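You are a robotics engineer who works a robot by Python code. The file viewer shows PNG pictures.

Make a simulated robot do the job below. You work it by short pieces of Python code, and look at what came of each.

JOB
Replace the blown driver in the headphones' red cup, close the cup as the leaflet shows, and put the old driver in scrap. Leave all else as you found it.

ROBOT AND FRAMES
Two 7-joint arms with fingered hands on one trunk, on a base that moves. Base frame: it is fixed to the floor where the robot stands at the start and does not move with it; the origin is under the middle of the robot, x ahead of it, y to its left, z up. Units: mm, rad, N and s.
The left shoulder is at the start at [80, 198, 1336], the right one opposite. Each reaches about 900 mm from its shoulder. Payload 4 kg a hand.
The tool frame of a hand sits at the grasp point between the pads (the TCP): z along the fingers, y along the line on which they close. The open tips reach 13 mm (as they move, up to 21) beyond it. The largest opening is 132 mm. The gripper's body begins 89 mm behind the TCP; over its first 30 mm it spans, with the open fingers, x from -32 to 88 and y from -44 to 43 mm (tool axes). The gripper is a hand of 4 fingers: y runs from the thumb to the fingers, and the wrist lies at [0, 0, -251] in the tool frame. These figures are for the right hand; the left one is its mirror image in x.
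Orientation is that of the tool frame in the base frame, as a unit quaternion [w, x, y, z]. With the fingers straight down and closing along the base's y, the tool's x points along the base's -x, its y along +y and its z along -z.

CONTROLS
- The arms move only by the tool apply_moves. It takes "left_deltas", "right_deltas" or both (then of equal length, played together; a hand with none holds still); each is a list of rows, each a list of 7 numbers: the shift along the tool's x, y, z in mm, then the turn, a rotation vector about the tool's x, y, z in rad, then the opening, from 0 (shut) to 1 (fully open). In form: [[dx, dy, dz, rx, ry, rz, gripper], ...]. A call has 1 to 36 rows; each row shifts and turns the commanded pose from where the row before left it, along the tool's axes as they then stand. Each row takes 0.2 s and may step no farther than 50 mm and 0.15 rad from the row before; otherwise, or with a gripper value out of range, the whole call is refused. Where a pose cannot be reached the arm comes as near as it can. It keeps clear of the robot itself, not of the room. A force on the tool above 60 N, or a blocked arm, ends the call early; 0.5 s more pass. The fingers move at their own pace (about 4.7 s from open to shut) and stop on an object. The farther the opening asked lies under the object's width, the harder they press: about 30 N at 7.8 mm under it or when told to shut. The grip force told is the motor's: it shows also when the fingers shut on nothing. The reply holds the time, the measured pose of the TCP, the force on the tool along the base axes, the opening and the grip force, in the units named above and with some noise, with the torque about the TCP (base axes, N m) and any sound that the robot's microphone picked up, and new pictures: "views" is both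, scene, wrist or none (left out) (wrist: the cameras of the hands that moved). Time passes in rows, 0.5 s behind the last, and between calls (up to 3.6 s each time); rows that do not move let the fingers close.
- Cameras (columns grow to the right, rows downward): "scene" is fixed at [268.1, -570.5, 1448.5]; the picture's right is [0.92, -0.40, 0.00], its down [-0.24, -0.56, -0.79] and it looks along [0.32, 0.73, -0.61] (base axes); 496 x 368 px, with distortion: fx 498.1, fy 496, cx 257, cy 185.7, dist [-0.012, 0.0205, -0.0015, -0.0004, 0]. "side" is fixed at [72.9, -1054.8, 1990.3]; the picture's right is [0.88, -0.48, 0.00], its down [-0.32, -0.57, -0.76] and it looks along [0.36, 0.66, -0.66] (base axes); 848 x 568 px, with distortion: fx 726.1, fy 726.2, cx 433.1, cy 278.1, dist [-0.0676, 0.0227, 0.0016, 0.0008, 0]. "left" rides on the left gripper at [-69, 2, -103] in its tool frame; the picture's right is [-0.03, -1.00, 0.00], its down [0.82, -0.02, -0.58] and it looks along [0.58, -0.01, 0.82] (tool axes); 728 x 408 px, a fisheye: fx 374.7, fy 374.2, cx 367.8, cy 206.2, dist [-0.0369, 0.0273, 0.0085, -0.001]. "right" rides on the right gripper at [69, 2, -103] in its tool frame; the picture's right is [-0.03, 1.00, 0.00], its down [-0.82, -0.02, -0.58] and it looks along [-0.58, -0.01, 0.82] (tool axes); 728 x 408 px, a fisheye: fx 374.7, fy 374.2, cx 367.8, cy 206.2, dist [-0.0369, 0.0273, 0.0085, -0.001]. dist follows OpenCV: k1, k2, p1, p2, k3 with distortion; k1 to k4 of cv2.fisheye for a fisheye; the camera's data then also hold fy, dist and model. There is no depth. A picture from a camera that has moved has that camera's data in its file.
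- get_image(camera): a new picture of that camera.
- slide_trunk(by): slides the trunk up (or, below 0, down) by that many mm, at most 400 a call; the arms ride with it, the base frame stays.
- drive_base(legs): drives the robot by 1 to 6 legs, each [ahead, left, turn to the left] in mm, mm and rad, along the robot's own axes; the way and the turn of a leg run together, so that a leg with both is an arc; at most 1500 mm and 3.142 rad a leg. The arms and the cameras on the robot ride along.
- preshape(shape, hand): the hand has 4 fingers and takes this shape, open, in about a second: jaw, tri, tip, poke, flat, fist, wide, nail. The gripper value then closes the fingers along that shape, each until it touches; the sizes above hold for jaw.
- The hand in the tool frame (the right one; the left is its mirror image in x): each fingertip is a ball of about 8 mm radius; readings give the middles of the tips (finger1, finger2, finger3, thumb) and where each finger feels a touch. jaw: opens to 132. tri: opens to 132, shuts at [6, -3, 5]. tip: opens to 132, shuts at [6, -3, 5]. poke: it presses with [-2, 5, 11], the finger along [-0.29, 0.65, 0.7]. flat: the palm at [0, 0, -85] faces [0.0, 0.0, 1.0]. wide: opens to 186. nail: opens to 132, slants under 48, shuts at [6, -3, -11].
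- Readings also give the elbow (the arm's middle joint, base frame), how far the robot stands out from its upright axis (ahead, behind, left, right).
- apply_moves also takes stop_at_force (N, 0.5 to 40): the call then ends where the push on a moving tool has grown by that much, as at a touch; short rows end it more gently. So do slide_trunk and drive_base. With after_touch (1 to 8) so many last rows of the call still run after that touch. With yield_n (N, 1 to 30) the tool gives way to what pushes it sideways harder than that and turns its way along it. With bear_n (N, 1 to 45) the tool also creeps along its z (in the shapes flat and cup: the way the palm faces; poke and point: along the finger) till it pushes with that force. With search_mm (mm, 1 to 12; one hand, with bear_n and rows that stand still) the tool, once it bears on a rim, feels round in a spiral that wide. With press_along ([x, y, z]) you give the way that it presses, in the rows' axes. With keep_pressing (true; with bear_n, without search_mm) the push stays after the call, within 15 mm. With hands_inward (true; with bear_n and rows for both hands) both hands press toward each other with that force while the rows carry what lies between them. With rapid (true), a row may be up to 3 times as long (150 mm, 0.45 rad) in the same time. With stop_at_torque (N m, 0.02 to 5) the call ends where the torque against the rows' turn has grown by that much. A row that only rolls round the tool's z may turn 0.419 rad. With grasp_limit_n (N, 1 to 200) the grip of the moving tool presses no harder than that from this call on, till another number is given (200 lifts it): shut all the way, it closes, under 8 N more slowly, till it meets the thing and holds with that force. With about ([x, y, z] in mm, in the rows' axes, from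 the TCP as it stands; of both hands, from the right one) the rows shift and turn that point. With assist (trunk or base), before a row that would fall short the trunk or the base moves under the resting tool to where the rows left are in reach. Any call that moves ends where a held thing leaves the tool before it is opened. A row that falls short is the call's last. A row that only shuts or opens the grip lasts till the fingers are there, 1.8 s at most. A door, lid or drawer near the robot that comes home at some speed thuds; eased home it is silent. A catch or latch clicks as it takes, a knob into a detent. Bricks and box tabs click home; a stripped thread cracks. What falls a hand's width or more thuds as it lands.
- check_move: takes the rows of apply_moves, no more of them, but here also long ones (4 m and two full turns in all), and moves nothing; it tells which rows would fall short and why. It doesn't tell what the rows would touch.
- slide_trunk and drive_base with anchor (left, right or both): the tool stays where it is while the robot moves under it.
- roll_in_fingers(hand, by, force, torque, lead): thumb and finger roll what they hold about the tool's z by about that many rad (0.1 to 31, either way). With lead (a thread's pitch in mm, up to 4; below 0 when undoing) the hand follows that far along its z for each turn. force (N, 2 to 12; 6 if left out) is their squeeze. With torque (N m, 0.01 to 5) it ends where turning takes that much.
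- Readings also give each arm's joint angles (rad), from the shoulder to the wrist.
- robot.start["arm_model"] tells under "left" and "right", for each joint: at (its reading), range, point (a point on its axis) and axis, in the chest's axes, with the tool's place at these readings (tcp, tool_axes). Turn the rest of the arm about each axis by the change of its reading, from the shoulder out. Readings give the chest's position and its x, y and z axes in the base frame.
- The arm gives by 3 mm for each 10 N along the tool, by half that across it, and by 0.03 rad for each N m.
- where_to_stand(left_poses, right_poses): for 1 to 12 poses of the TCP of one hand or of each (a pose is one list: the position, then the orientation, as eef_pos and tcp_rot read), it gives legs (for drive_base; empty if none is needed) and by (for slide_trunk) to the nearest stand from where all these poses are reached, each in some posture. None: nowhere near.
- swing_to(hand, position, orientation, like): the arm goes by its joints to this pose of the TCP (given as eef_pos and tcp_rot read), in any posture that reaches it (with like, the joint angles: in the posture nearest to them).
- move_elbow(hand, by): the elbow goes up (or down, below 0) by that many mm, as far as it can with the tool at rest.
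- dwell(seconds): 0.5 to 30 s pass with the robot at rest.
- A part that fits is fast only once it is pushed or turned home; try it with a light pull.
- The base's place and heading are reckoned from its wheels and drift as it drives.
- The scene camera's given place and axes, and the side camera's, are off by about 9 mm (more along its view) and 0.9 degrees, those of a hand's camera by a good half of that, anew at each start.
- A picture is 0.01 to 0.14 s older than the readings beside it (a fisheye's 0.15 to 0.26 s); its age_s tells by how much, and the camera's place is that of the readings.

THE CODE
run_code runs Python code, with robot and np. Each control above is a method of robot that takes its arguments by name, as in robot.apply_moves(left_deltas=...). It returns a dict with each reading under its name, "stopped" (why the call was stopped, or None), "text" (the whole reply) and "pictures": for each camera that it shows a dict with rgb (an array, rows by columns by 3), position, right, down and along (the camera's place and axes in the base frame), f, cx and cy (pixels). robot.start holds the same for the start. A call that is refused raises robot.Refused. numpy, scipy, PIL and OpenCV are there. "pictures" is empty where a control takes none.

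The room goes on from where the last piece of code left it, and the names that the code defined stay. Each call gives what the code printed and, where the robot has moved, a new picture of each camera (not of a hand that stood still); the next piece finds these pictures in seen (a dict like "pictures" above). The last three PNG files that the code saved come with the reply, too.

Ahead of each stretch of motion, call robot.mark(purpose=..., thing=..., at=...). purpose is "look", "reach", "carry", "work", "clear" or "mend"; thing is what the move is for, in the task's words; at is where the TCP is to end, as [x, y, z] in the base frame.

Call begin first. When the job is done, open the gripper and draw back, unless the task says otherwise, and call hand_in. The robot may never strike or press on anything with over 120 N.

Request:
begin()

```text
The code runs in /workdir/runs/start0.
clock: 0.0
left_eef_pos: [406.0, 210.8, 981.9]
left_tcp_rot: [-0.002, 0.0, 1.0, -0.001]
left_contact_force: [0.8, -0.5, -1.1]
left_torque: [0.0, 0.0, 0.0]
left_width: 131.9
left_finger_force: 0.0
left_shape: jaw
left_fingertips: [[-17.2, 74.1, 4.8], [17.6, 73.7, 4.9], [18.4, -73.9, 4.9], [-18.1, -73.4, 5.1]]
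left_joint angles: [0.042, -0.754, 1.623, 1.152, 1.97, 2.726, -2.784]
left_elbow: [115.7, 195.5, 1132.7]
right_eef_pos: [374.0, -110.2, 985.2]
right_tcp_rot: [0.0, 0.0, 1.0, 0.0]
right_contact_force: [0.1, 0.5, 0.4]
right_torque: [0.0, -0.01, 0.0]
right_width: 131.6
right_finger_force: 0.0
right_shape: jaw
right_fingertips: [[17.5, 74.2, 5.0], [-18.5, 74.1, 5.6], [-18.4, -74.5, 4.7], [17.8, -74.1, 5.2]]
right_joint angles: [-0.293, -0.824, 1.583, 1.3, 1.847, 2.861, 0.569]
right_elbow: [99.1, -189.1, 1125.9]
trunk travel left (down, up): [-745.0, 95.0]
robot x, y, heading: [0.5, 1.5, 0.0]
stands out: [503.0, 275.0, 294.0, 301.0]
chest position: [1.9, 0.5, 1335.0]
chest axes: [[1.0, 0.0, -0.0011], [0.0, 1.0, -0.0001], [0.0011, 0.0001, 1.0]]
at 0 s; pictures: scene, right, left, side
```

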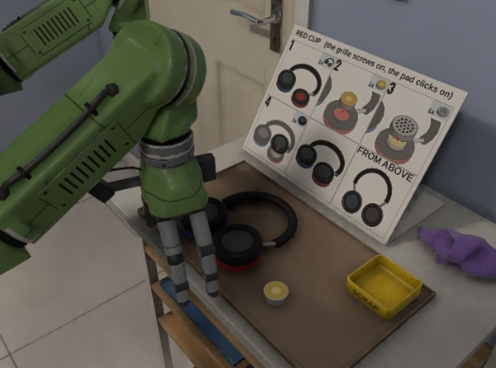

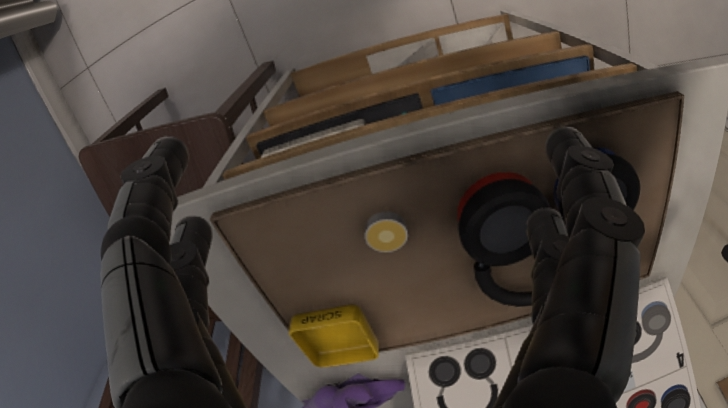

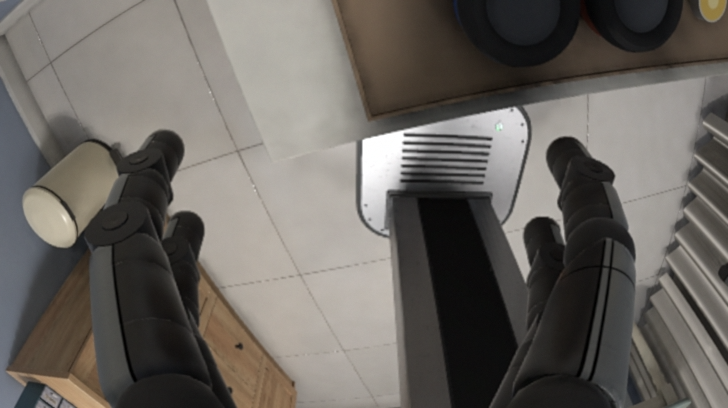

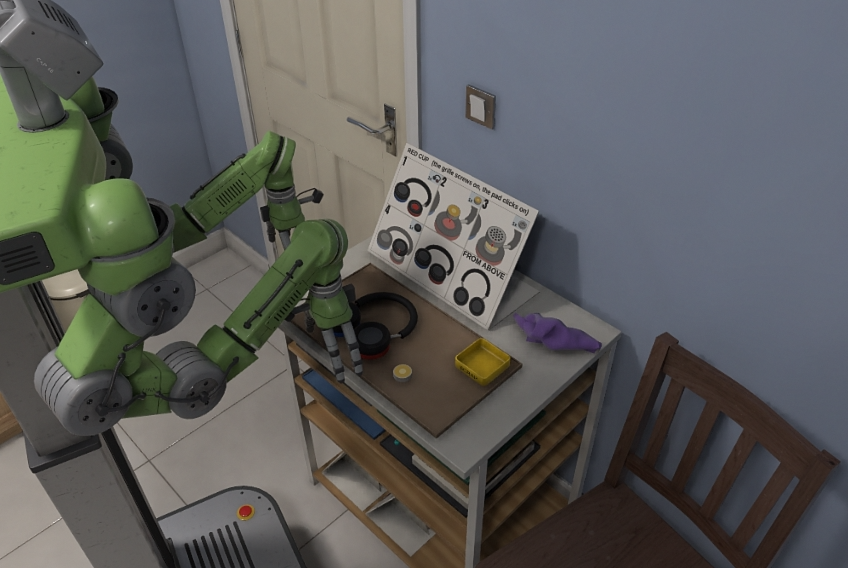

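```python
import cv2, os
from PIL import Image
S=robot.start
print(S.keys())
for k,p in S['pictures'].items():
    print(k,{a:(b if a!='rgb' else b.shape) for a,b in p.items()})
def crop(p,box,s,name):
    im=p['rgb'] if isinstance(p,dict) else p
    x0,y0,x1,y1=box
    c=cv2.resize(np.ascontiguousarray(im[y0:y1,x0:x1]),None,fx=s,fy=s,interpolation=cv2.INTER_CUBIC)
    Image.fromarray(c.astype(np.uint8)).save(name)
crop(S['pictures']['scene'],(230,15,480,255),5,'a.png')
crop(S['pictures']['side'],(360,135,550,335),6,'b.png')
crop(S['pictures']['right'],(340,110,700,408),4,'c.png')
print(S['arm_model'])
```

```text
dict_keys(['stopped', 'text', 'clock', 'left_eef_pos', 'left_tcp_rot', 'left_contact_force', 'left_torque', 'left_width', 'left_finger_force', 'left_shape', 'left_fingertips', 'left_joint angles', 'left_elbow', 'right_eef_pos', 'right_tcp_rot', 'right_contact_force', 'right_torque', 'right_width', 'right_finger_force', 'right_shape', 'right_fingertips', 'right_joint angles', 'right_elbow', 'trunk travel left (down, up)', 'robot x, y, heading', 'stands out', 'chest position', 'chest axes', 'pictures', 'arm_model'])
scene {'position': array([ 268.1, -570.5, 1448.5]), 'right': array([ 0.9164, -0.4004,  0.    ]), 'down': array([-0.2444, -0.5593, -0.7921]), 'along': array([ 0.3171,  0.7258, -0.6104]), 'f': 498.1, 'cx': 257.0, 'cy': 185.7, 'fy': 496.0, 'dist': array([-0.012 ,  0.0205, -0.0015, -0.0004,  0.    ]), 'model': 'radial', 'age_s': 0.105, 'rgb': (368, 496, 3)}
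right {'position': array([ 304.2, -107.3, 1088.6]), 'right': array([ 2.450e-02,  9.997e-01, -8.000e-04]), 'down': array([ 0.8167, -0.0195,  0.5767]), 'along': array([ 0.5765, -0.0148, -0.8169]), 'f': 374.7, 'cx': 367.8, 'cy': 206.2, 'fy': 374.2, 'dist': array([-0.0369,  0.0273,  0.0085, -0.001 ]), 'model': 'fisheye', 'age_s': 0.231, 'rgb': (408, 728, 3)}
left {'position': array([ 476. ,  212.9, 1085.5]), 'right': array([ 2.580e-02, -9.997e-01, -7.000e-04]), 'down': array([-0.8156, -0.0216,  0.5783]), 'along': array([-0.5781, -0.0144, -0.8159]), 'f': 374.7, 'cx': 367.8, 'cy': 206.2, 'fy': 374.2, 'dist': array([-0.0369,  0.0273,  0.0085, -0.001 ]), 'model': 'fisheye', 'age_s': 0.165, 'rgb': (408, 728, 3)}
side {'position': array([   72.9, -1054.8,  1990.3]), 'right': array([ 0.8763, -0.4818,  0.    ]), 'down': array([-0.3159, -0.5745, -0.7551]), 'along': array([ 0.3638,  0.6617, -0.6556]), 'f': 726.1, 'cx': 433.1, 'cy': 278.1, 'fy': 726.2, 'dist': array([-0.0676,  0.0227,  0.0016,  0.0008,  0.    ]), 'model': 'radial', 'age_s': 0.078, 'rgb': (568, 848, 3)}
{'left': {'at': [0.04136, -0.75416, 1.62368, 1.15227, 1.96978, 2.72586, -2.7838], 'range': [[-1.8675, 1.8675], [-1.15192, 2.16421], [-0.45379, 1.65806], [0.03491, 2.56563], [-2.86234, 2.86234], [-2.86234, 2.86234], [-3.00197, 3.00197]], 'point': [[78.4, 197.3, 100.3], [78.5, 197.3, 0.3], [-36.2, 192.6, -122.3], [115.3, 198.9, -202.9], [218.8, 203.2, -192.7], [405.2, 210.9, -102.0], [405.3, 210.9, -172.0]], 'axis': [[-0.0011, -0.0001, 1.0], [0.0413, -0.9991, -0.0001], [0.0413, -0.9991, -0.0001], [0.0413, -0.9991, -0.0001], [-0.8987, -0.0371, -0.4369], [-0.8118, 0.3031, 0.4992], [-0.0013, -0.0001, 1.0]], 'slides': [False, False, False, False, False, False, False], 'tcp': [405.6, 210.9, -353.4], 'tool_axes': [[-1.0, -0.0001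, -0.0013], [-0.0001, 1.0, 0.0002], [0.0013, 0.0001, -1.0]]}, 'right': {'at': [-0.29287, -0.8238, 1.58371, 1.30044, 1.84691, 2.86007, 0.56915], 'range': [[-1.8675, 1.8675], [-1.15192, 2.16421], [-0.45379, 1.65806], [0.03491, 2.56563], [-2.86234, 2.86234], [-2.86234, 2.86234], [-3.00197, 3.00197]], 'point': [[78.4, -197.7, 100.2], [78.5, -197.7, 0.2], [-39.3, -233.3, -114.0], [96.5, -192.3, -210.8], [195.2, -162.6, -196.6], [370.4, -109.7, -98.8], [370.5, -109.7, -168.8]], 'axis': [[0.0011, 0.0001, -1.0], [0.2887, -0.9574, 0.0002], [0.2887, -0.9574, 0.0002], [0.2887, -0.9574, 0.0002], [0.8445, 0.2548, 0.4712], [0.7301, 0.4667, -0.4992], [0.0012, 0.0002, -1.0]], 'slides': [False, False, False, False, False, False, False], 'tcp': [370.7, -109.7, -350.2], 'tool_axes': [[-1.0, 0.0001, -0.0012], [0.0001, 1.0, 0.0002], [0.0012, 0.0002, -1.0]]}}
at 0 s; pictures: a.png, b.png, c.png
```

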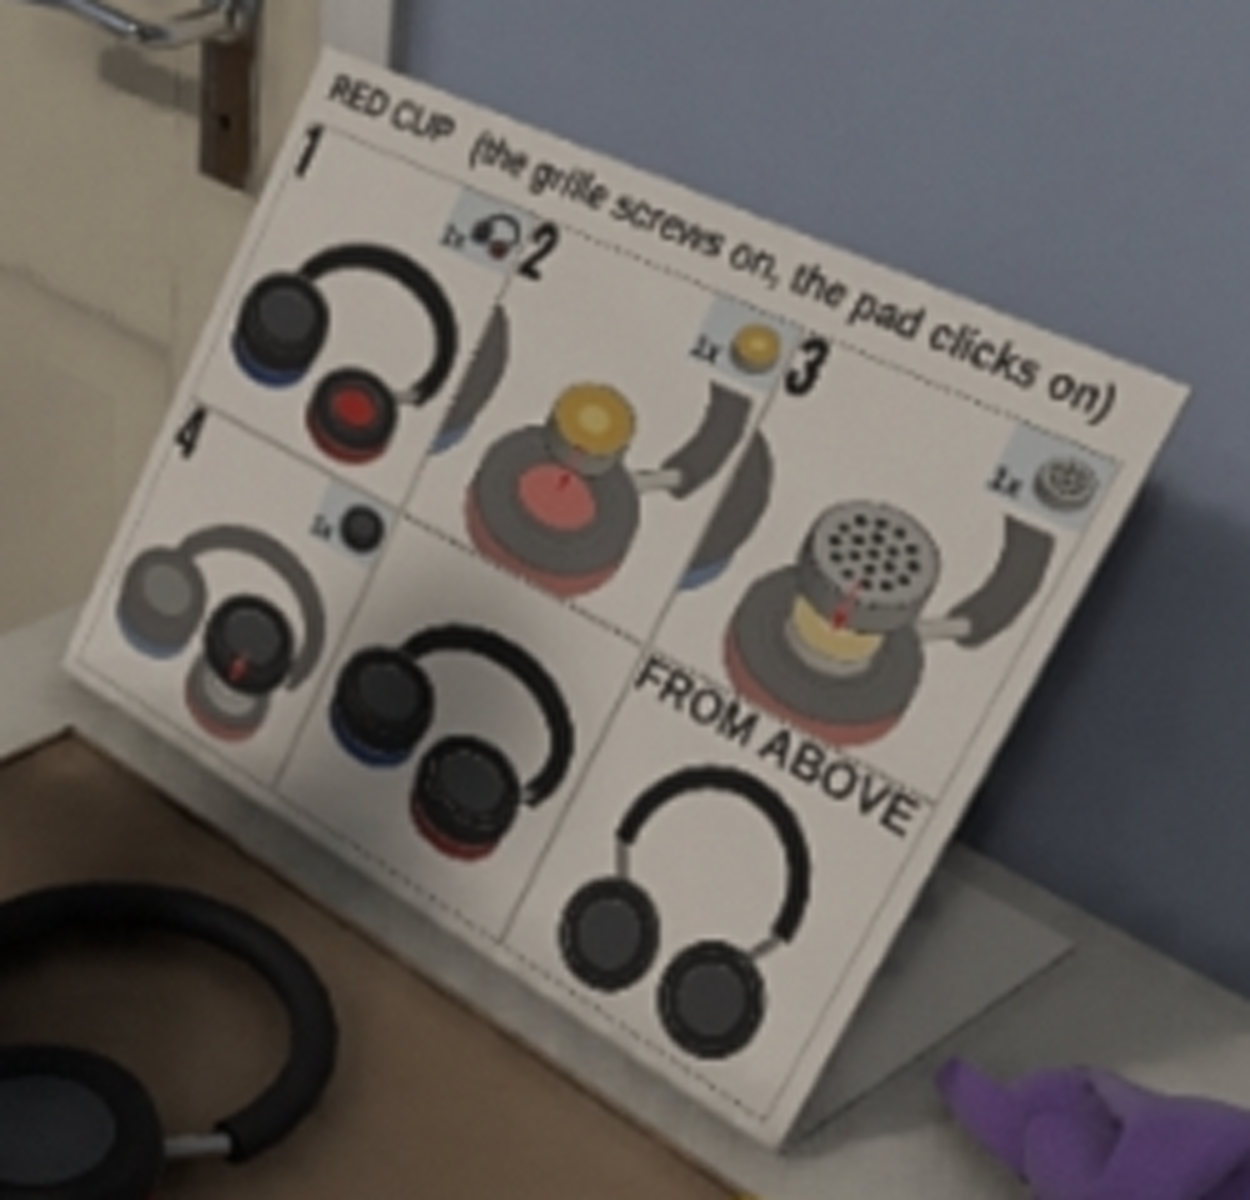

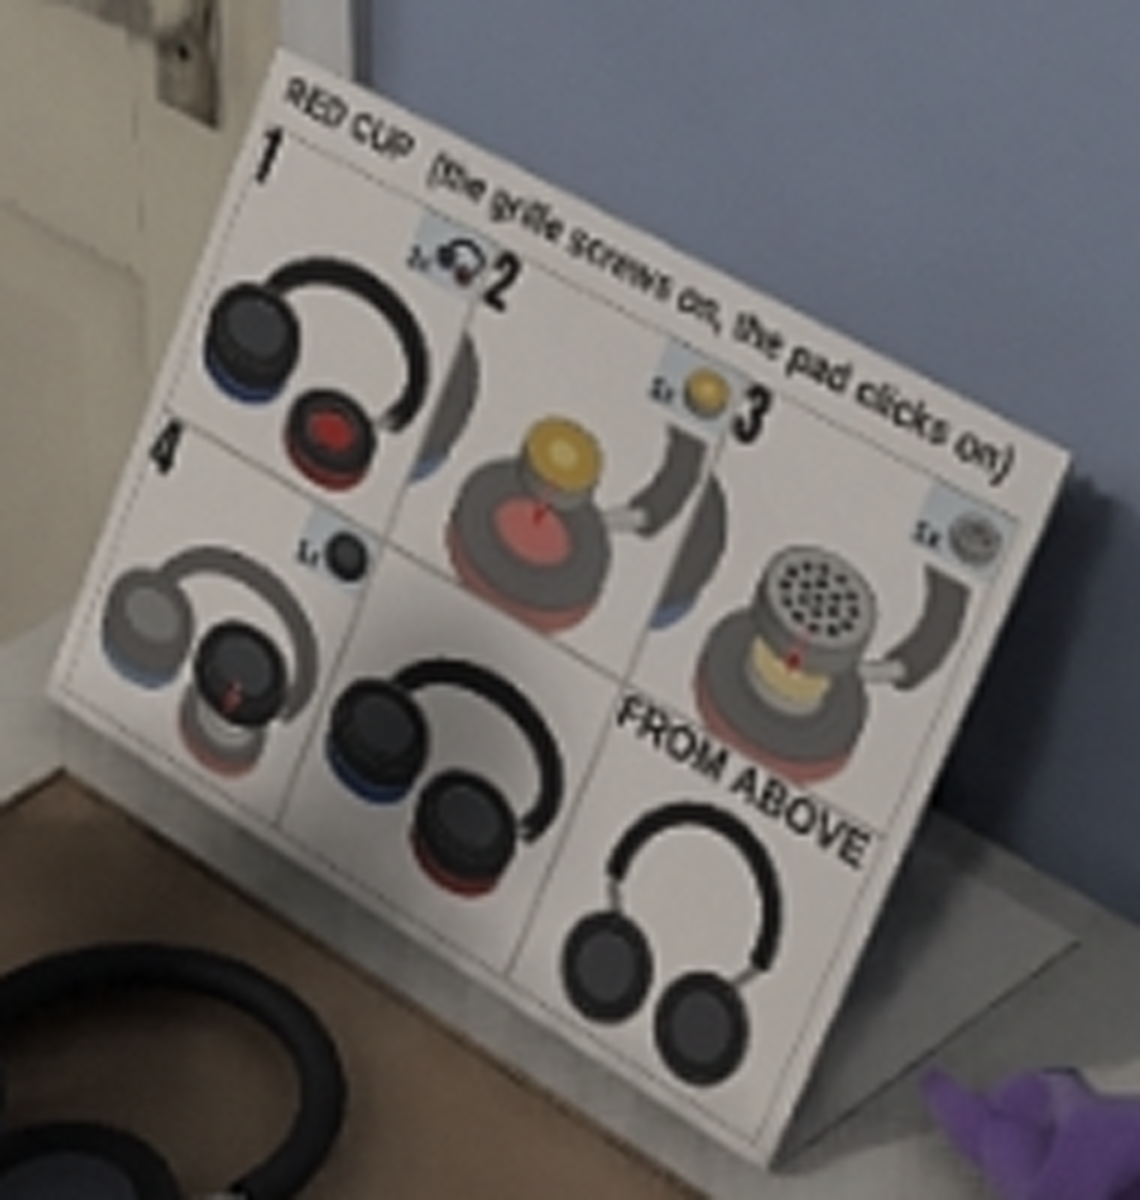

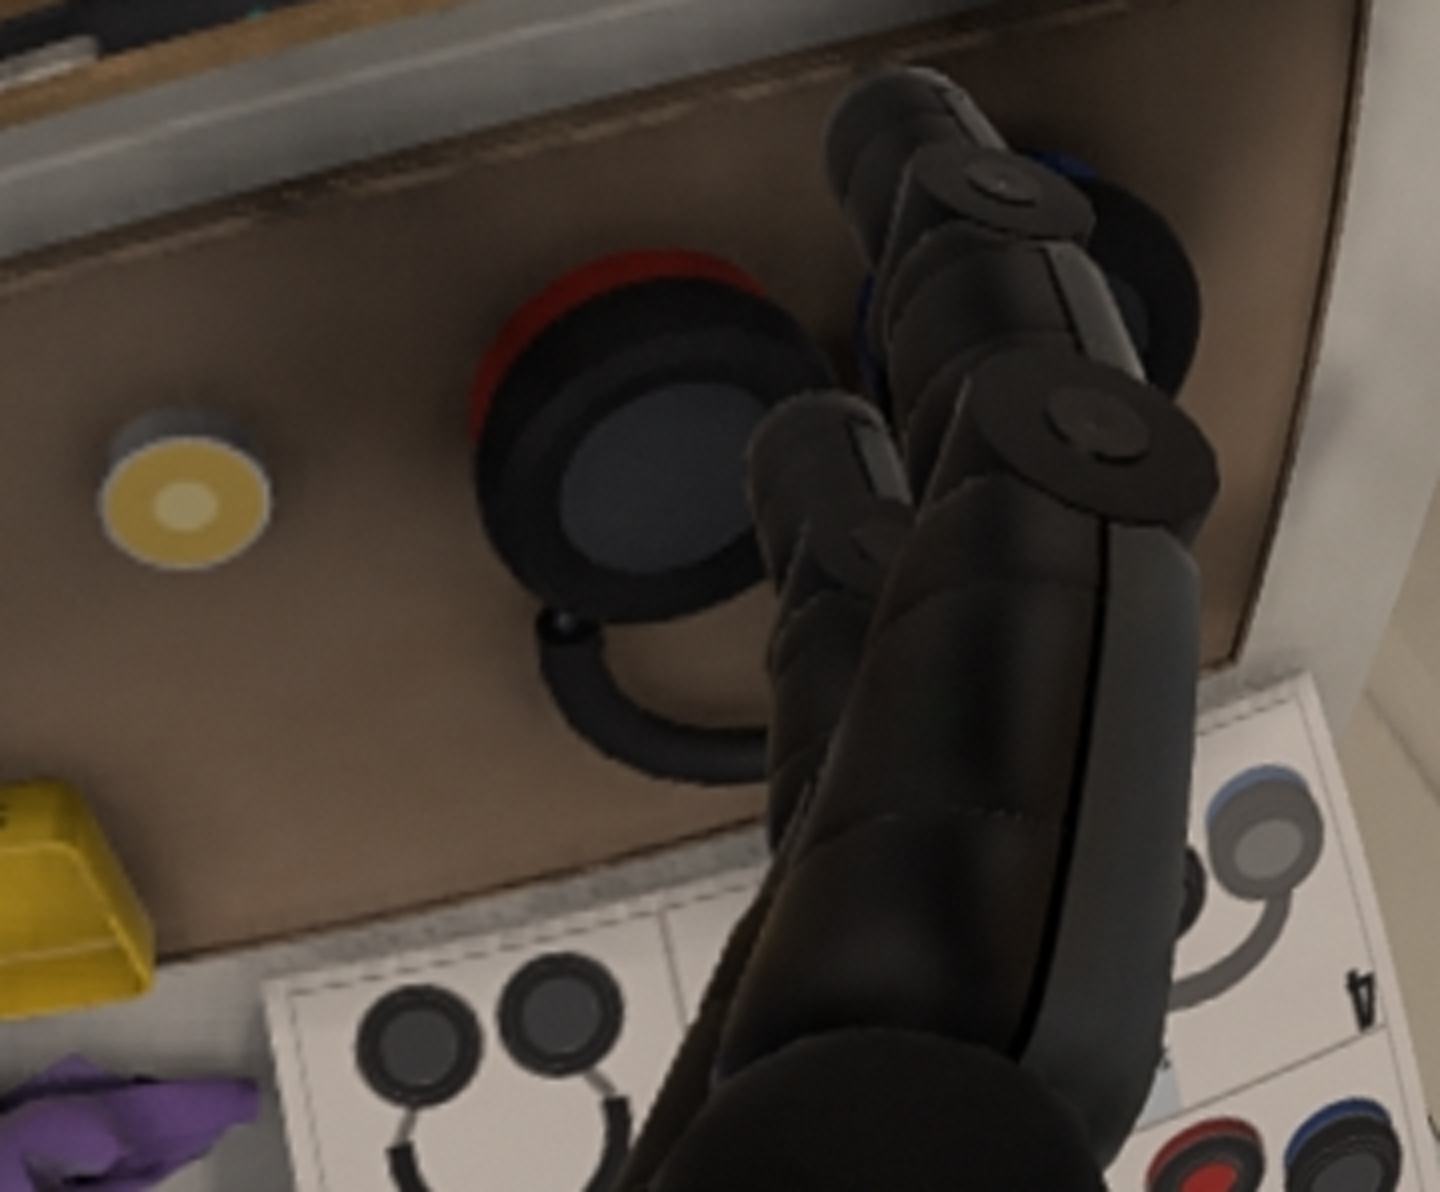

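```python
from scipy.spatial.transform import Rotation as Rot
from scipy.optimize import least_squares
def avg(cam,n=6):
    ps=[]
    for i in range(n):
        r=robot.get_image(camera=cam)
        ps.append(r['pictures'][cam])
    p=dict(ps[-1]); p['rgb']=np.mean([q['rgb'].astype(np.float32) for q in ps],axis=0)
    for k in ['position','right','down','along']:
        p[k]=np.mean([q[k] for q in ps],axis=0)
    return p
def crop(p,box,s,name,gamma=1.0,grid=None):
    im=p['rgb'] if isinstance(p,dict) else p
    x0,y0,x1,y1=box
    c=cv2.resize(np.ascontiguousarray(im[y0:y1,x0:x1]).astype(np.float32),None,fx=s,fy=s,interpolation=cv2.INTER_CUBIC)
    c=(np.clip(c/255,0,1)**gamma*255).astype(np.uint8)
    if grid:
        for x in range((x0//grid+1)*grid,x1,grid):
            X=int((x-x0+0.5)*s); cv2.line(c,(X,0),(X,10),(0,255,255),1); cv2.putText(c,str(x),(X-12,24),0,0.4,(0,255,255),1)
            for y in range((y0//grid+1)*grid,y1,grid):
                Y=int((y-y0+0.5)*s); cv2.circle(c,(X,Y),1,(0,255,255),-1)
        for y in range((y0//grid+1)*grid,y1,grid):
            Y=int((y-y0+0.5)*s); cv2.line(c,(0,Y),(10,Y),(0,255,255),1); cv2.putText(c,str(y),(12,Y+4),0,0.4,(0,255,255),1)
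    if name: Image.fromarray(c).save(name)
    return c
def ray(p,u,v):
    K=np.array([[p['f'],0,p['cx']],[0,p['fy'],p['cy']],[0,0,1.]])
    pt=np.array([[[u,v]]],float)
    if p['model']=='fisheye': n=cv2.fisheye.undistortPoints(pt,K,np.array(p['dist'],float))[0,0]
    else: n=cv2.undistortPoints(pt,K,np.array(p['dist'],float))[0,0]
    d=n[0]*p['right']+n[1]*p['down']+p['along']
    return np.array(p['position'],float),d/np.linalg.norm(d)
def proj(p,X):
    X=np.atleast_2d(np.array(X,float))-p['position']
    c=np.stack([X@p['right'],X@p['down'],X@p['along']],1)
    a=c[:,0]/c[:,2]; b=c[:,1]/c[:,2]; k=p['dist']
    if p['model']=='fisheye':
        r=np.hypot(a,b)+1e-12; t=np.arctan(r); td=t*(1+k[0]*t**2+k[1]*t**4+k[2]*t**6+k[3]*t**8)
        a,b=a*td/r,b*td/r
    else:
        r2=a*a+b*b; g=1+k[0]*r2+k[1]*r2**2+k[4]*r2**3
        a,b=a*g+2*k[2]*a*b+k[3]*(r2+2*a*a), b*g+k[2]*(r2+2*b*b)+2*k[3]*a*b
    return np.stack([p['f']*a+p['cx'],p['fy']*b+p['cy']],1)
def onz(p,u,v,z):
    o,d=ray(p,u,v); return o+d*(z-o[2])/d[2]
def tri(obs):
    A=np.zeros((3,3));b=np.zeros(3);rs=[]
    for p,u,v in obs:
        o,d=ray(p,u,v);M=np.eye(3)-np.outer(d,d);A+=M;b+=M@o;rs.append((o,M))
    X=np.linalg.solve(A,b)
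    return X.round(1),[round(float(np.linalg.norm(M@(X-o))),1) for o,M in rs]
P0={c:avg(c) for c in ['scene','side','left','right']}
print(robot.get_image(camera='scene')['text'])
crop(P0['scene'],(130,150,450,368),5,'a.png',0.6,20)
crop(P0['side'],(275,250,545,450),6,'b.png',0.6,20)
crop(P0['left'],(320,0,728,150),4,'c.png',0.6,20)
```

```text
taken
at 0 s; pictures: a.png, b.png, c.png
```

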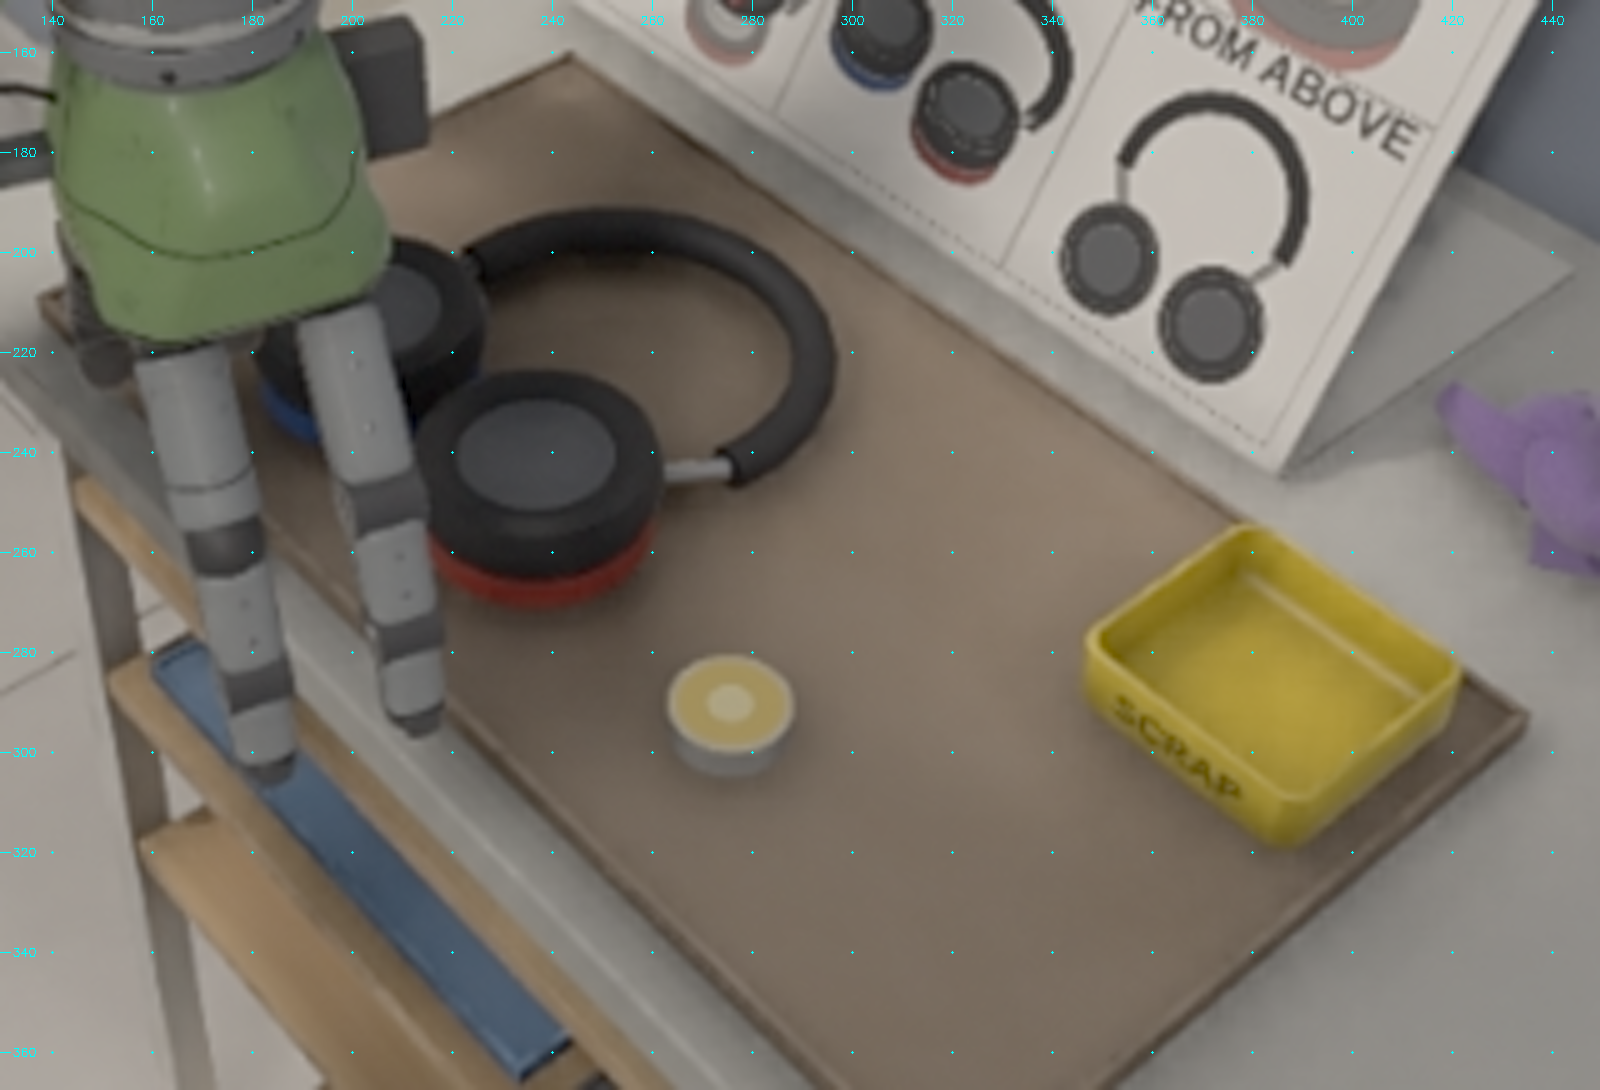

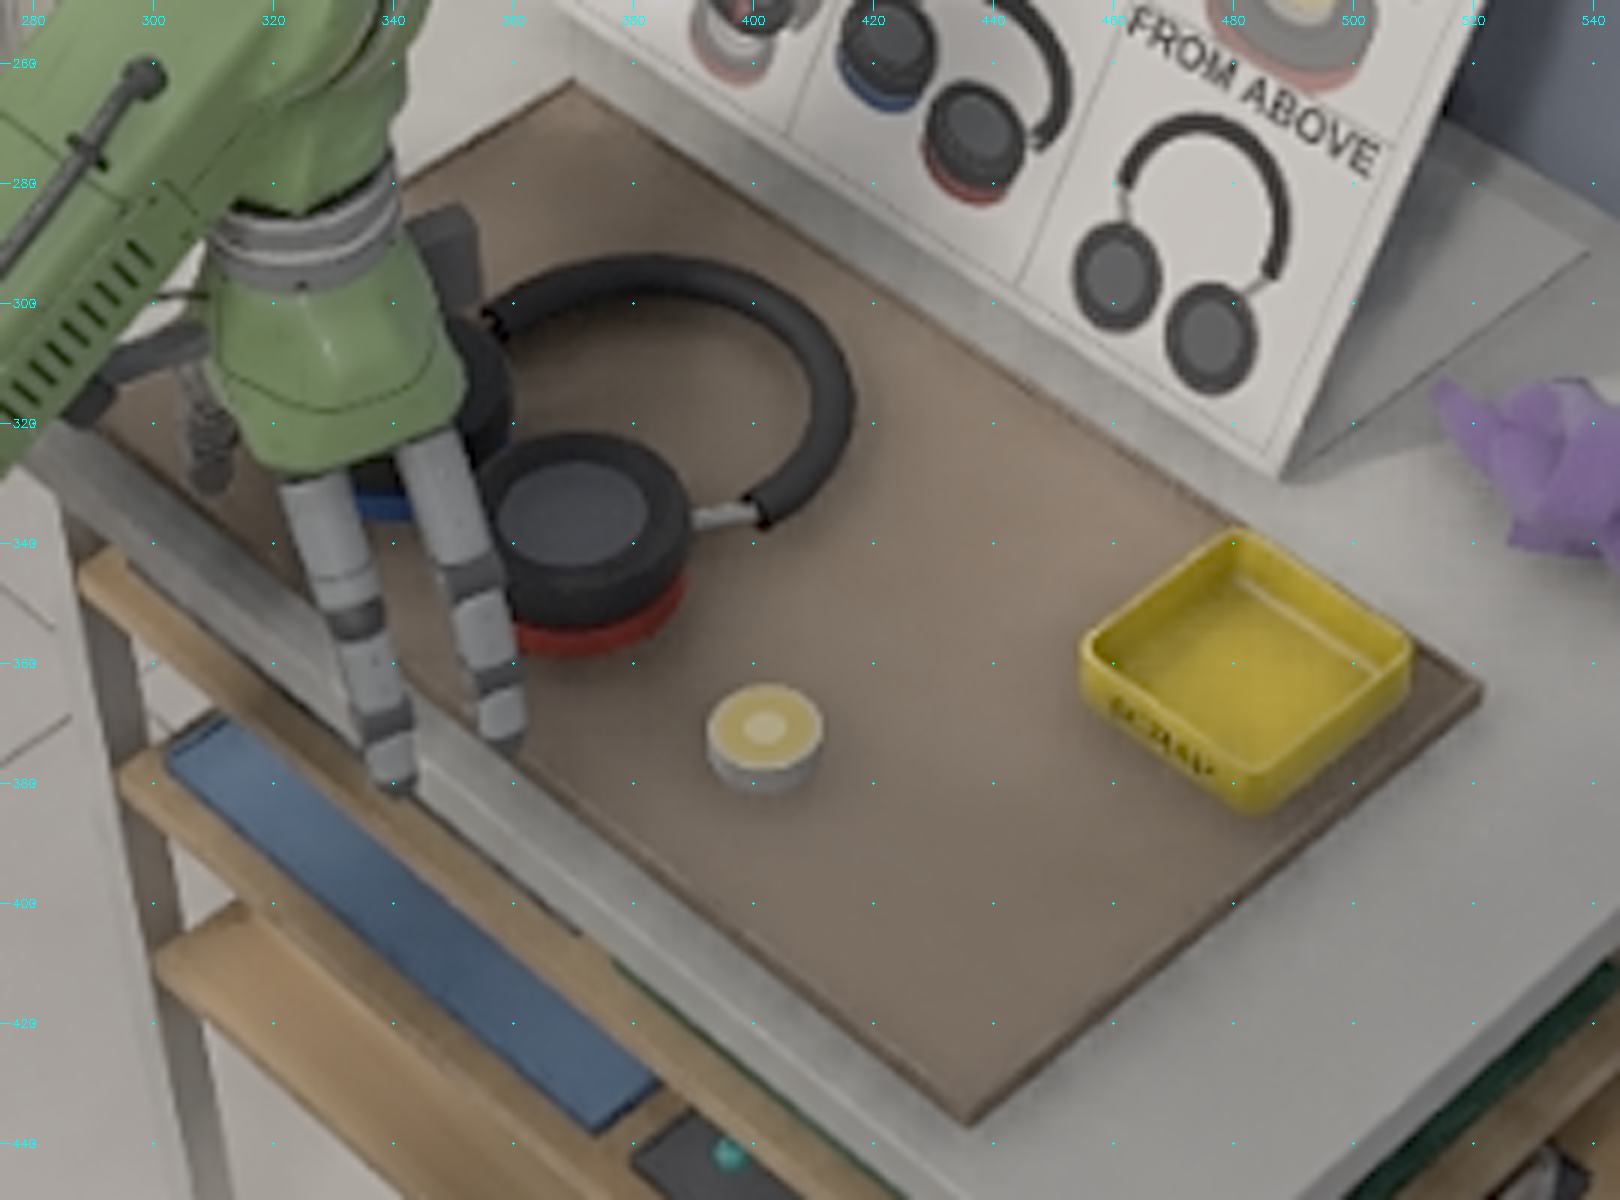

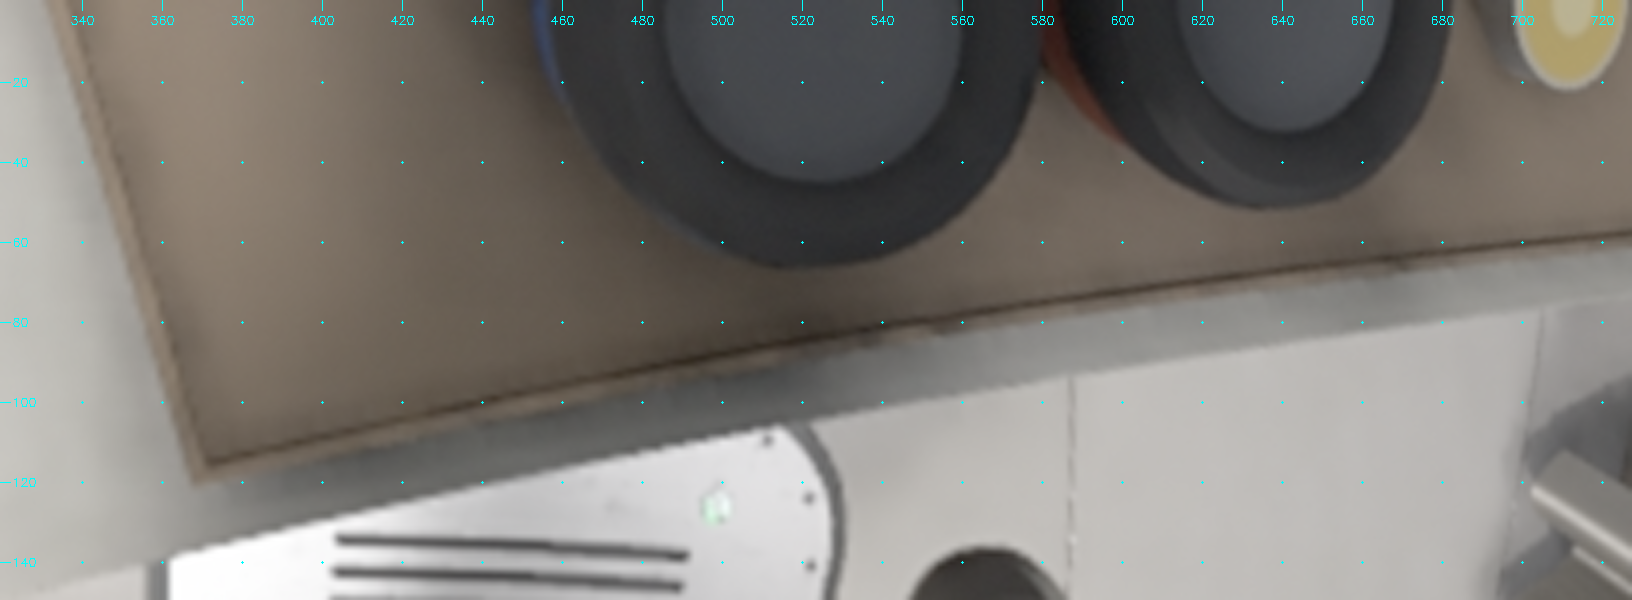

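```python
crop(P0['right'],(190,160,470,390),5,'a.png',0.6,20)
crop(P0['right'],(440,70,720,330),5,'b.png',0.6,20)
# rectified leaflet
def rect(p,pts,W=1500,H=1100):
    M=cv2.getPerspectiveTransform(np.float32(pts),np.float32([[0,0],[W,0],[W,H],[0,H]]))
    return cv2.warpPerspective(p['rgb'].astype(np.float32),M,(W,H),flags=cv2.INTER_CUBIC)
A=rect(P0['scene'],[(230+328/5-.5,15+47/5-.5),(230+1190/5-.5,15+388/5-.5),(230+780/5-.5,15+1152/5-.5),(230+60/5-.5,15+665/5-.5)])
Image.fromarray((np.clip(A/255,0,1)**0.6*255).astype(np.uint8)).save('c.png')
```

```text
at 0 s; pictures: a.png, b.png, c.png
```

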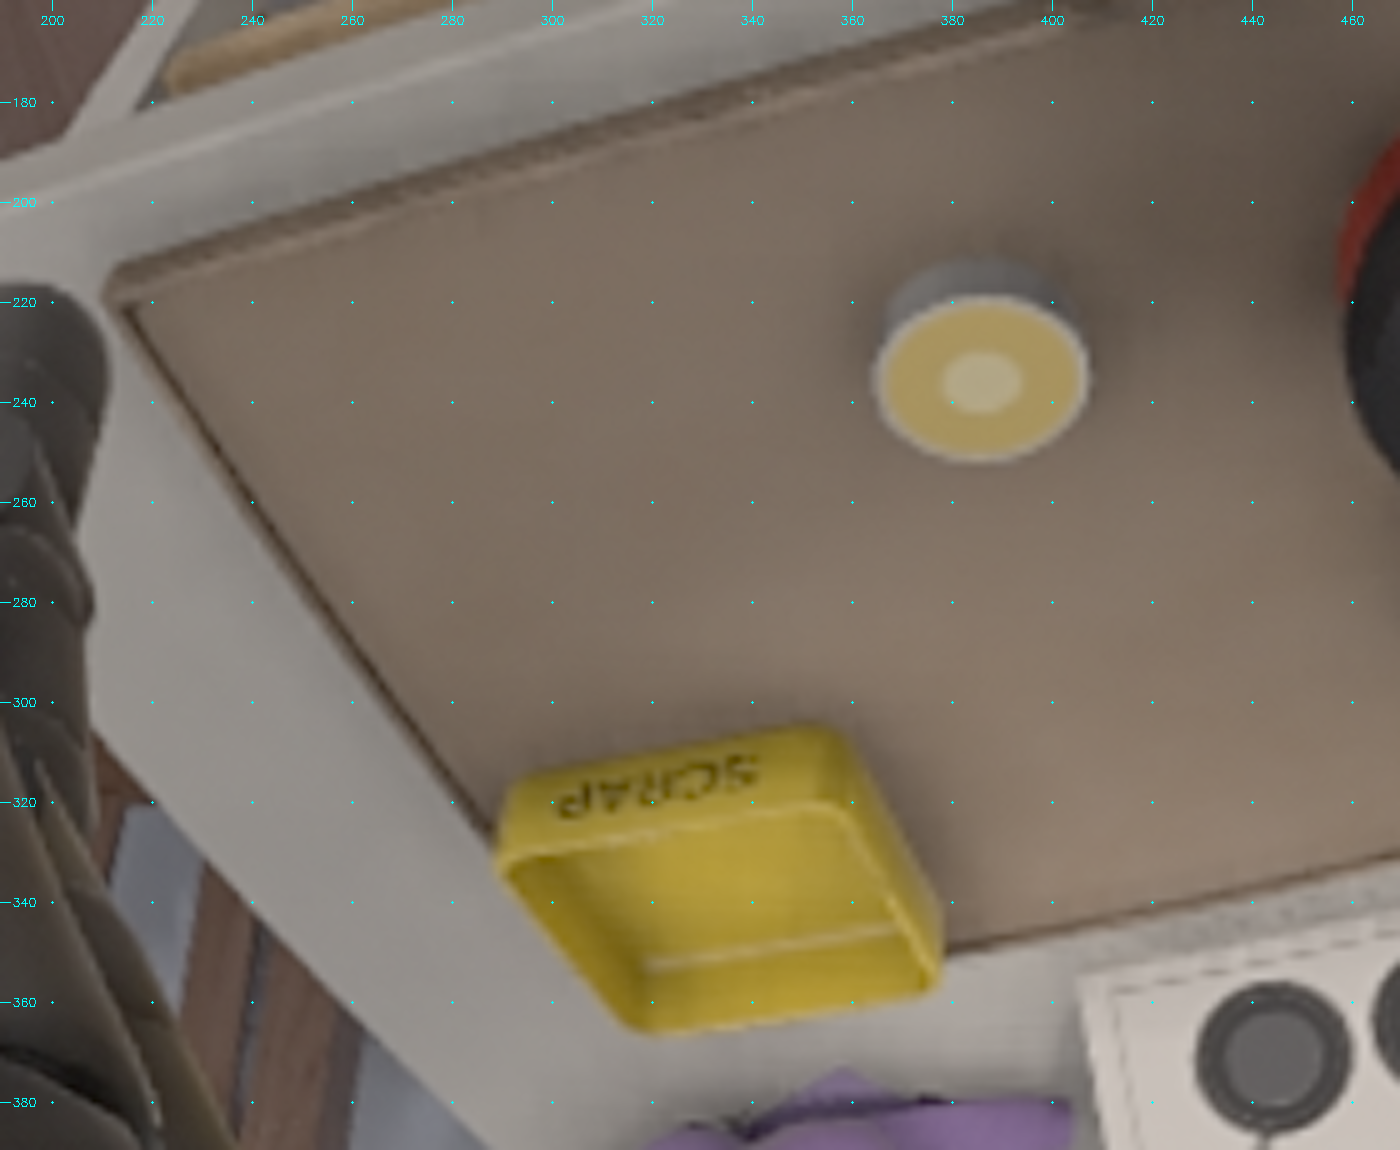

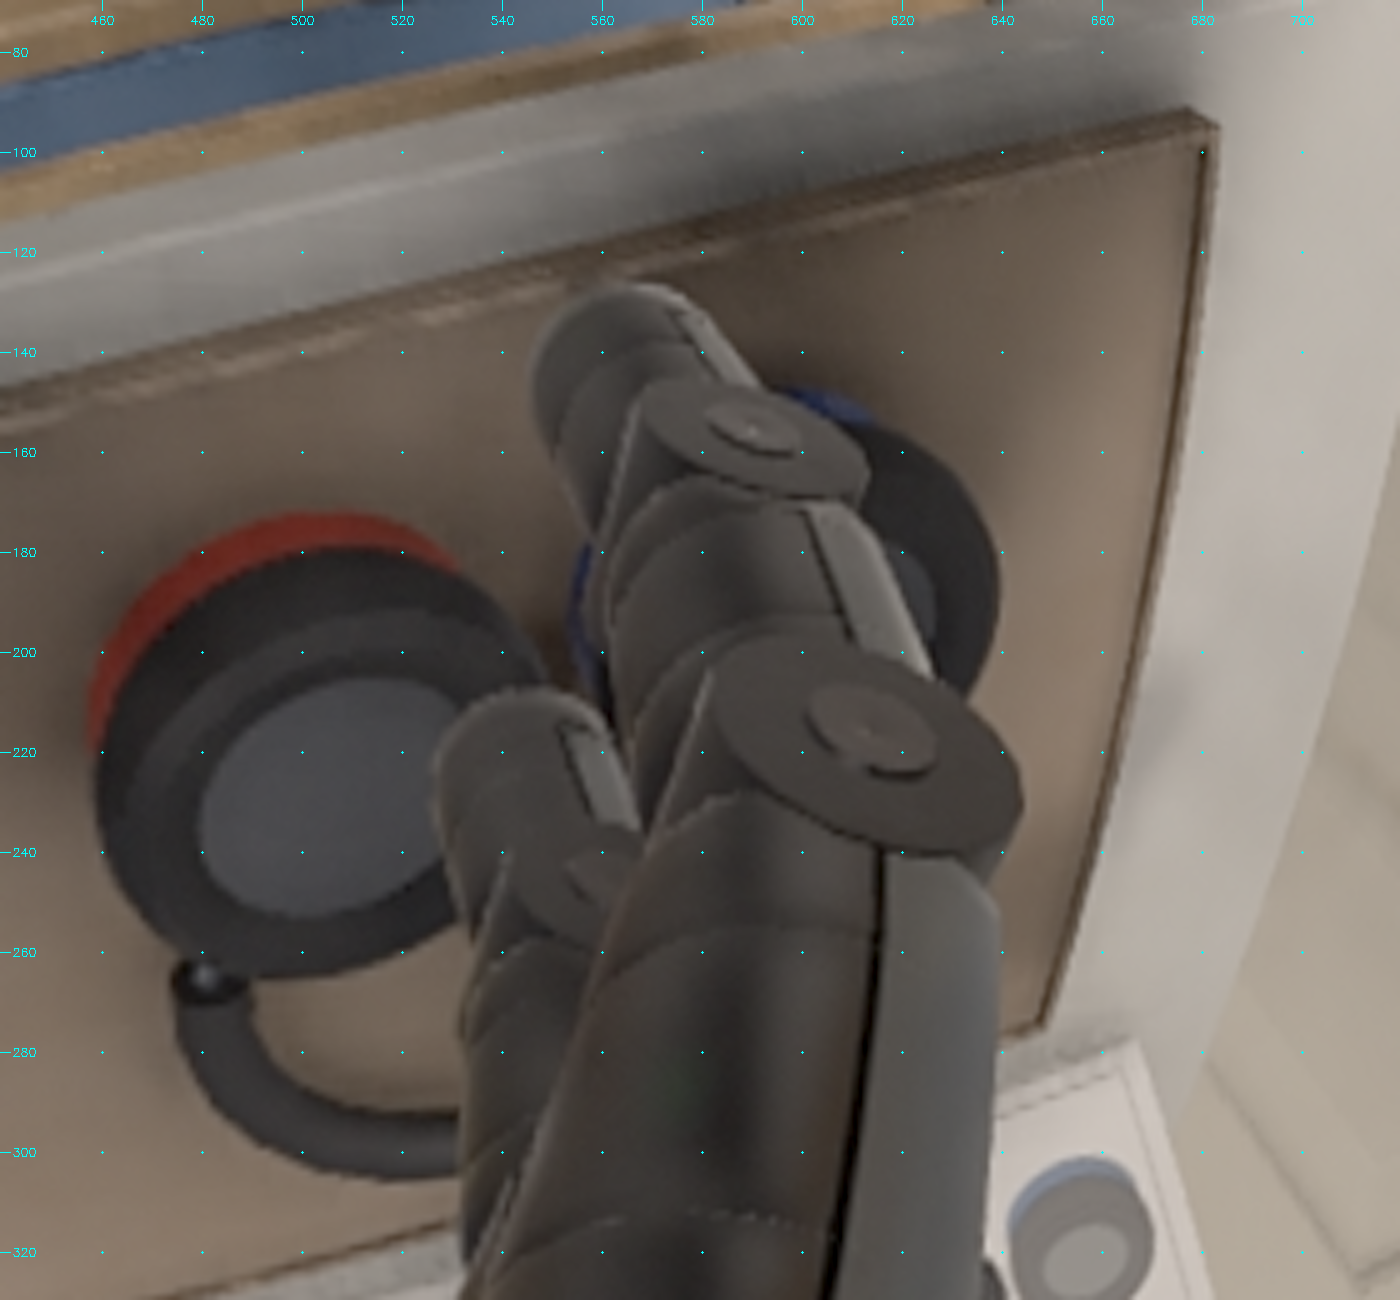

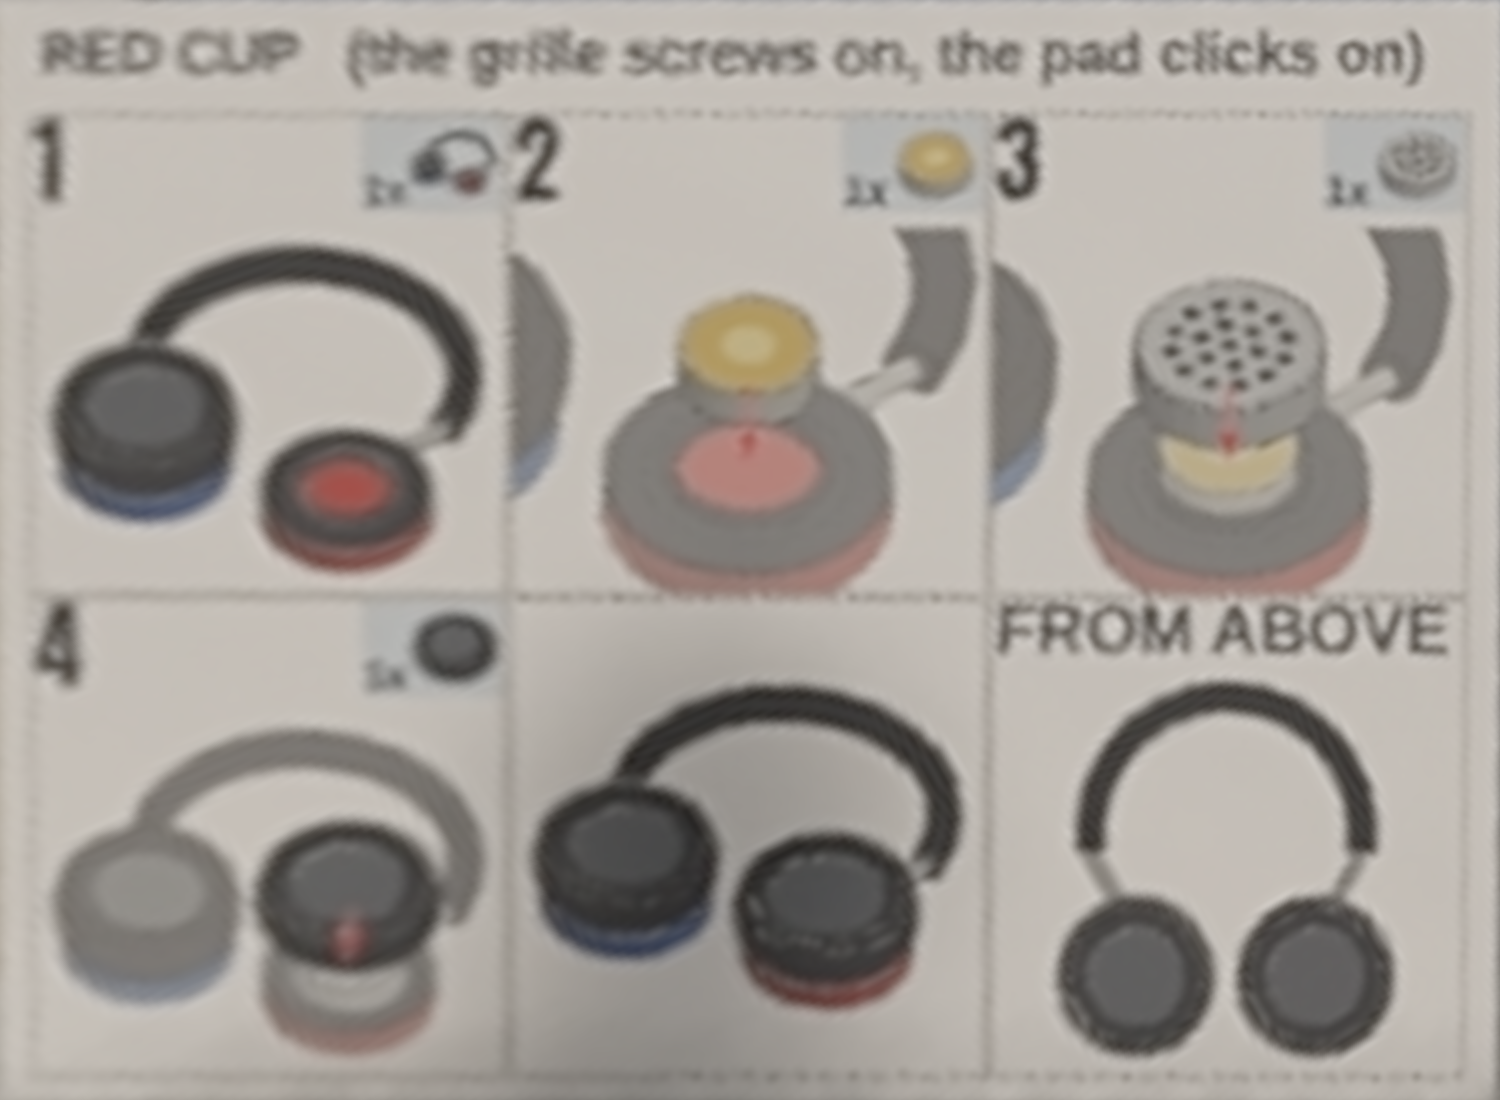

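```python
obs={
'drv':{'scene':(275.5,290.1),'side':(402.0,370.7),'right':(385.9,235.7),'left':(712.5,1.2)},
'red':{'scene':(236.9,240.3),'side':(369.5,335.0),'right':(508.1,229.5)},
'A':{'left':(368.2,120.5),'right':(683.3,94.9),'scene':(137.1,209.1)},
'B':{'scene':(243.9,160.1),'side':(370,262.5),'right':(649.1,275.5)},
'C':{'scene':(435.5,292.3),'side':(521.8,363.8)},
'D':{'side':(435.8,435.3),'right':(210.1,218.9)},
'LBR':{'scene':(385.7,245.1),'side':(488.2,329.5),'right':(405.5,355.5)},
'LBL':{'right':(666.9,277.5),'scene':(241.5,147.5),'side':(367.2,250.7)},
'LTL':{'scene':(230+328/5-.5,15+47/5-.5),'side':(360+279/6-.5,135+47/6-.5)},
'LTR':{'scene':(230+1190/5-.5,15+388/5-.5),'side':(360+1072/6-.5,135+455/6-.5)},
}
for k,o in obs.items(): print(k,tri([(P0[c],*uv) for c,uv in o.items()]))
def adj(p,d):
    q=dict(p); R=Rot.from_rotvec(d[3:]).as_matrix()
    q['position']=p['position']+d[:3]
    for k in ['right','down','along']: q[k]=R@p[k]
    return q
cams=['scene','side','right','left']; names=list(obs)
X0=np.array([tri([(P0[c],*uv) for c,uv in obs[k].items()])[0] for k in names])
def q2R(q): return Rot.from_quat([q[1],q[2],q[3],q[0]]).as_matrix()
def R2q(R):
    q=Rot.from_matrix(R).as_quat(); return [float(q[3]),float(q[0]),float(q[1]),float(q[2])]
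def tips(r,h): return np.array(r[h+'_eef_pos'])+np.array(r[h+'_fingertips'])@q2R(r[h+'_tcp_rot']).T
for c in cams:
    print(c,proj(P0[c],tips(S,'right' if c!='left' else 'left')).round(1).tolist())
print(proj(P0['side'],tips(S,'left')).round(1).tolist())
```

```text
drv (array([518.7, -95.9, 818.6]), [9.7, 7.8, 8.0, 2.1])
red (array([ 4.869e+02, -6.000e-01,  8.592e+02]), [6.6, 8.9, 5.6])
A (array([362.9, 208.8, 810. ]), [1.3, 11.5, 11.9])
B (array([599.1, 242.3, 837.5]), [6.9, 7.1, 1.3])
C (array([ 799.8, -158. ,  745.6]), [2.6, 2.6])
D (array([ 511.7, -275.1,  801.9]), [5.8, 5.8])
LBR (array([753.1, -68.5, 805.6]), [7.6, 8.4, 5.7])
LBL (array([614.2, 291.8, 834.3]), [2.8, 8.2, 7.0])
LTL (array([ 760.1,  343.3, 1080.2]), [5.1, 5.1])
LTR (array([ 905.3,  -15.3, 1055.6]), [5.8, 5.8])
scene [[162.6, 221.3], [187.2, 215.0], [223.6, 287.6], [195.1, 297.0]]
side [[311.2, 322.3], [328.0, 316.5], [358.6, 364.7], [340.7, 371.8]]
right [[571.6, 146.8], [548.6, 225.5], [185.2, 233.4], [160.0, 155.0]]
left [[163.3, 146.9], [185.6, 223.8], [547.3, 233.3], [572.6, 154.3]]
[[287.2, 228.5], [273.0, 233.0], [295.3, 269.3], [310.9, 264.1]]
at 0 s; pictures: none, as the robot has not moved
```

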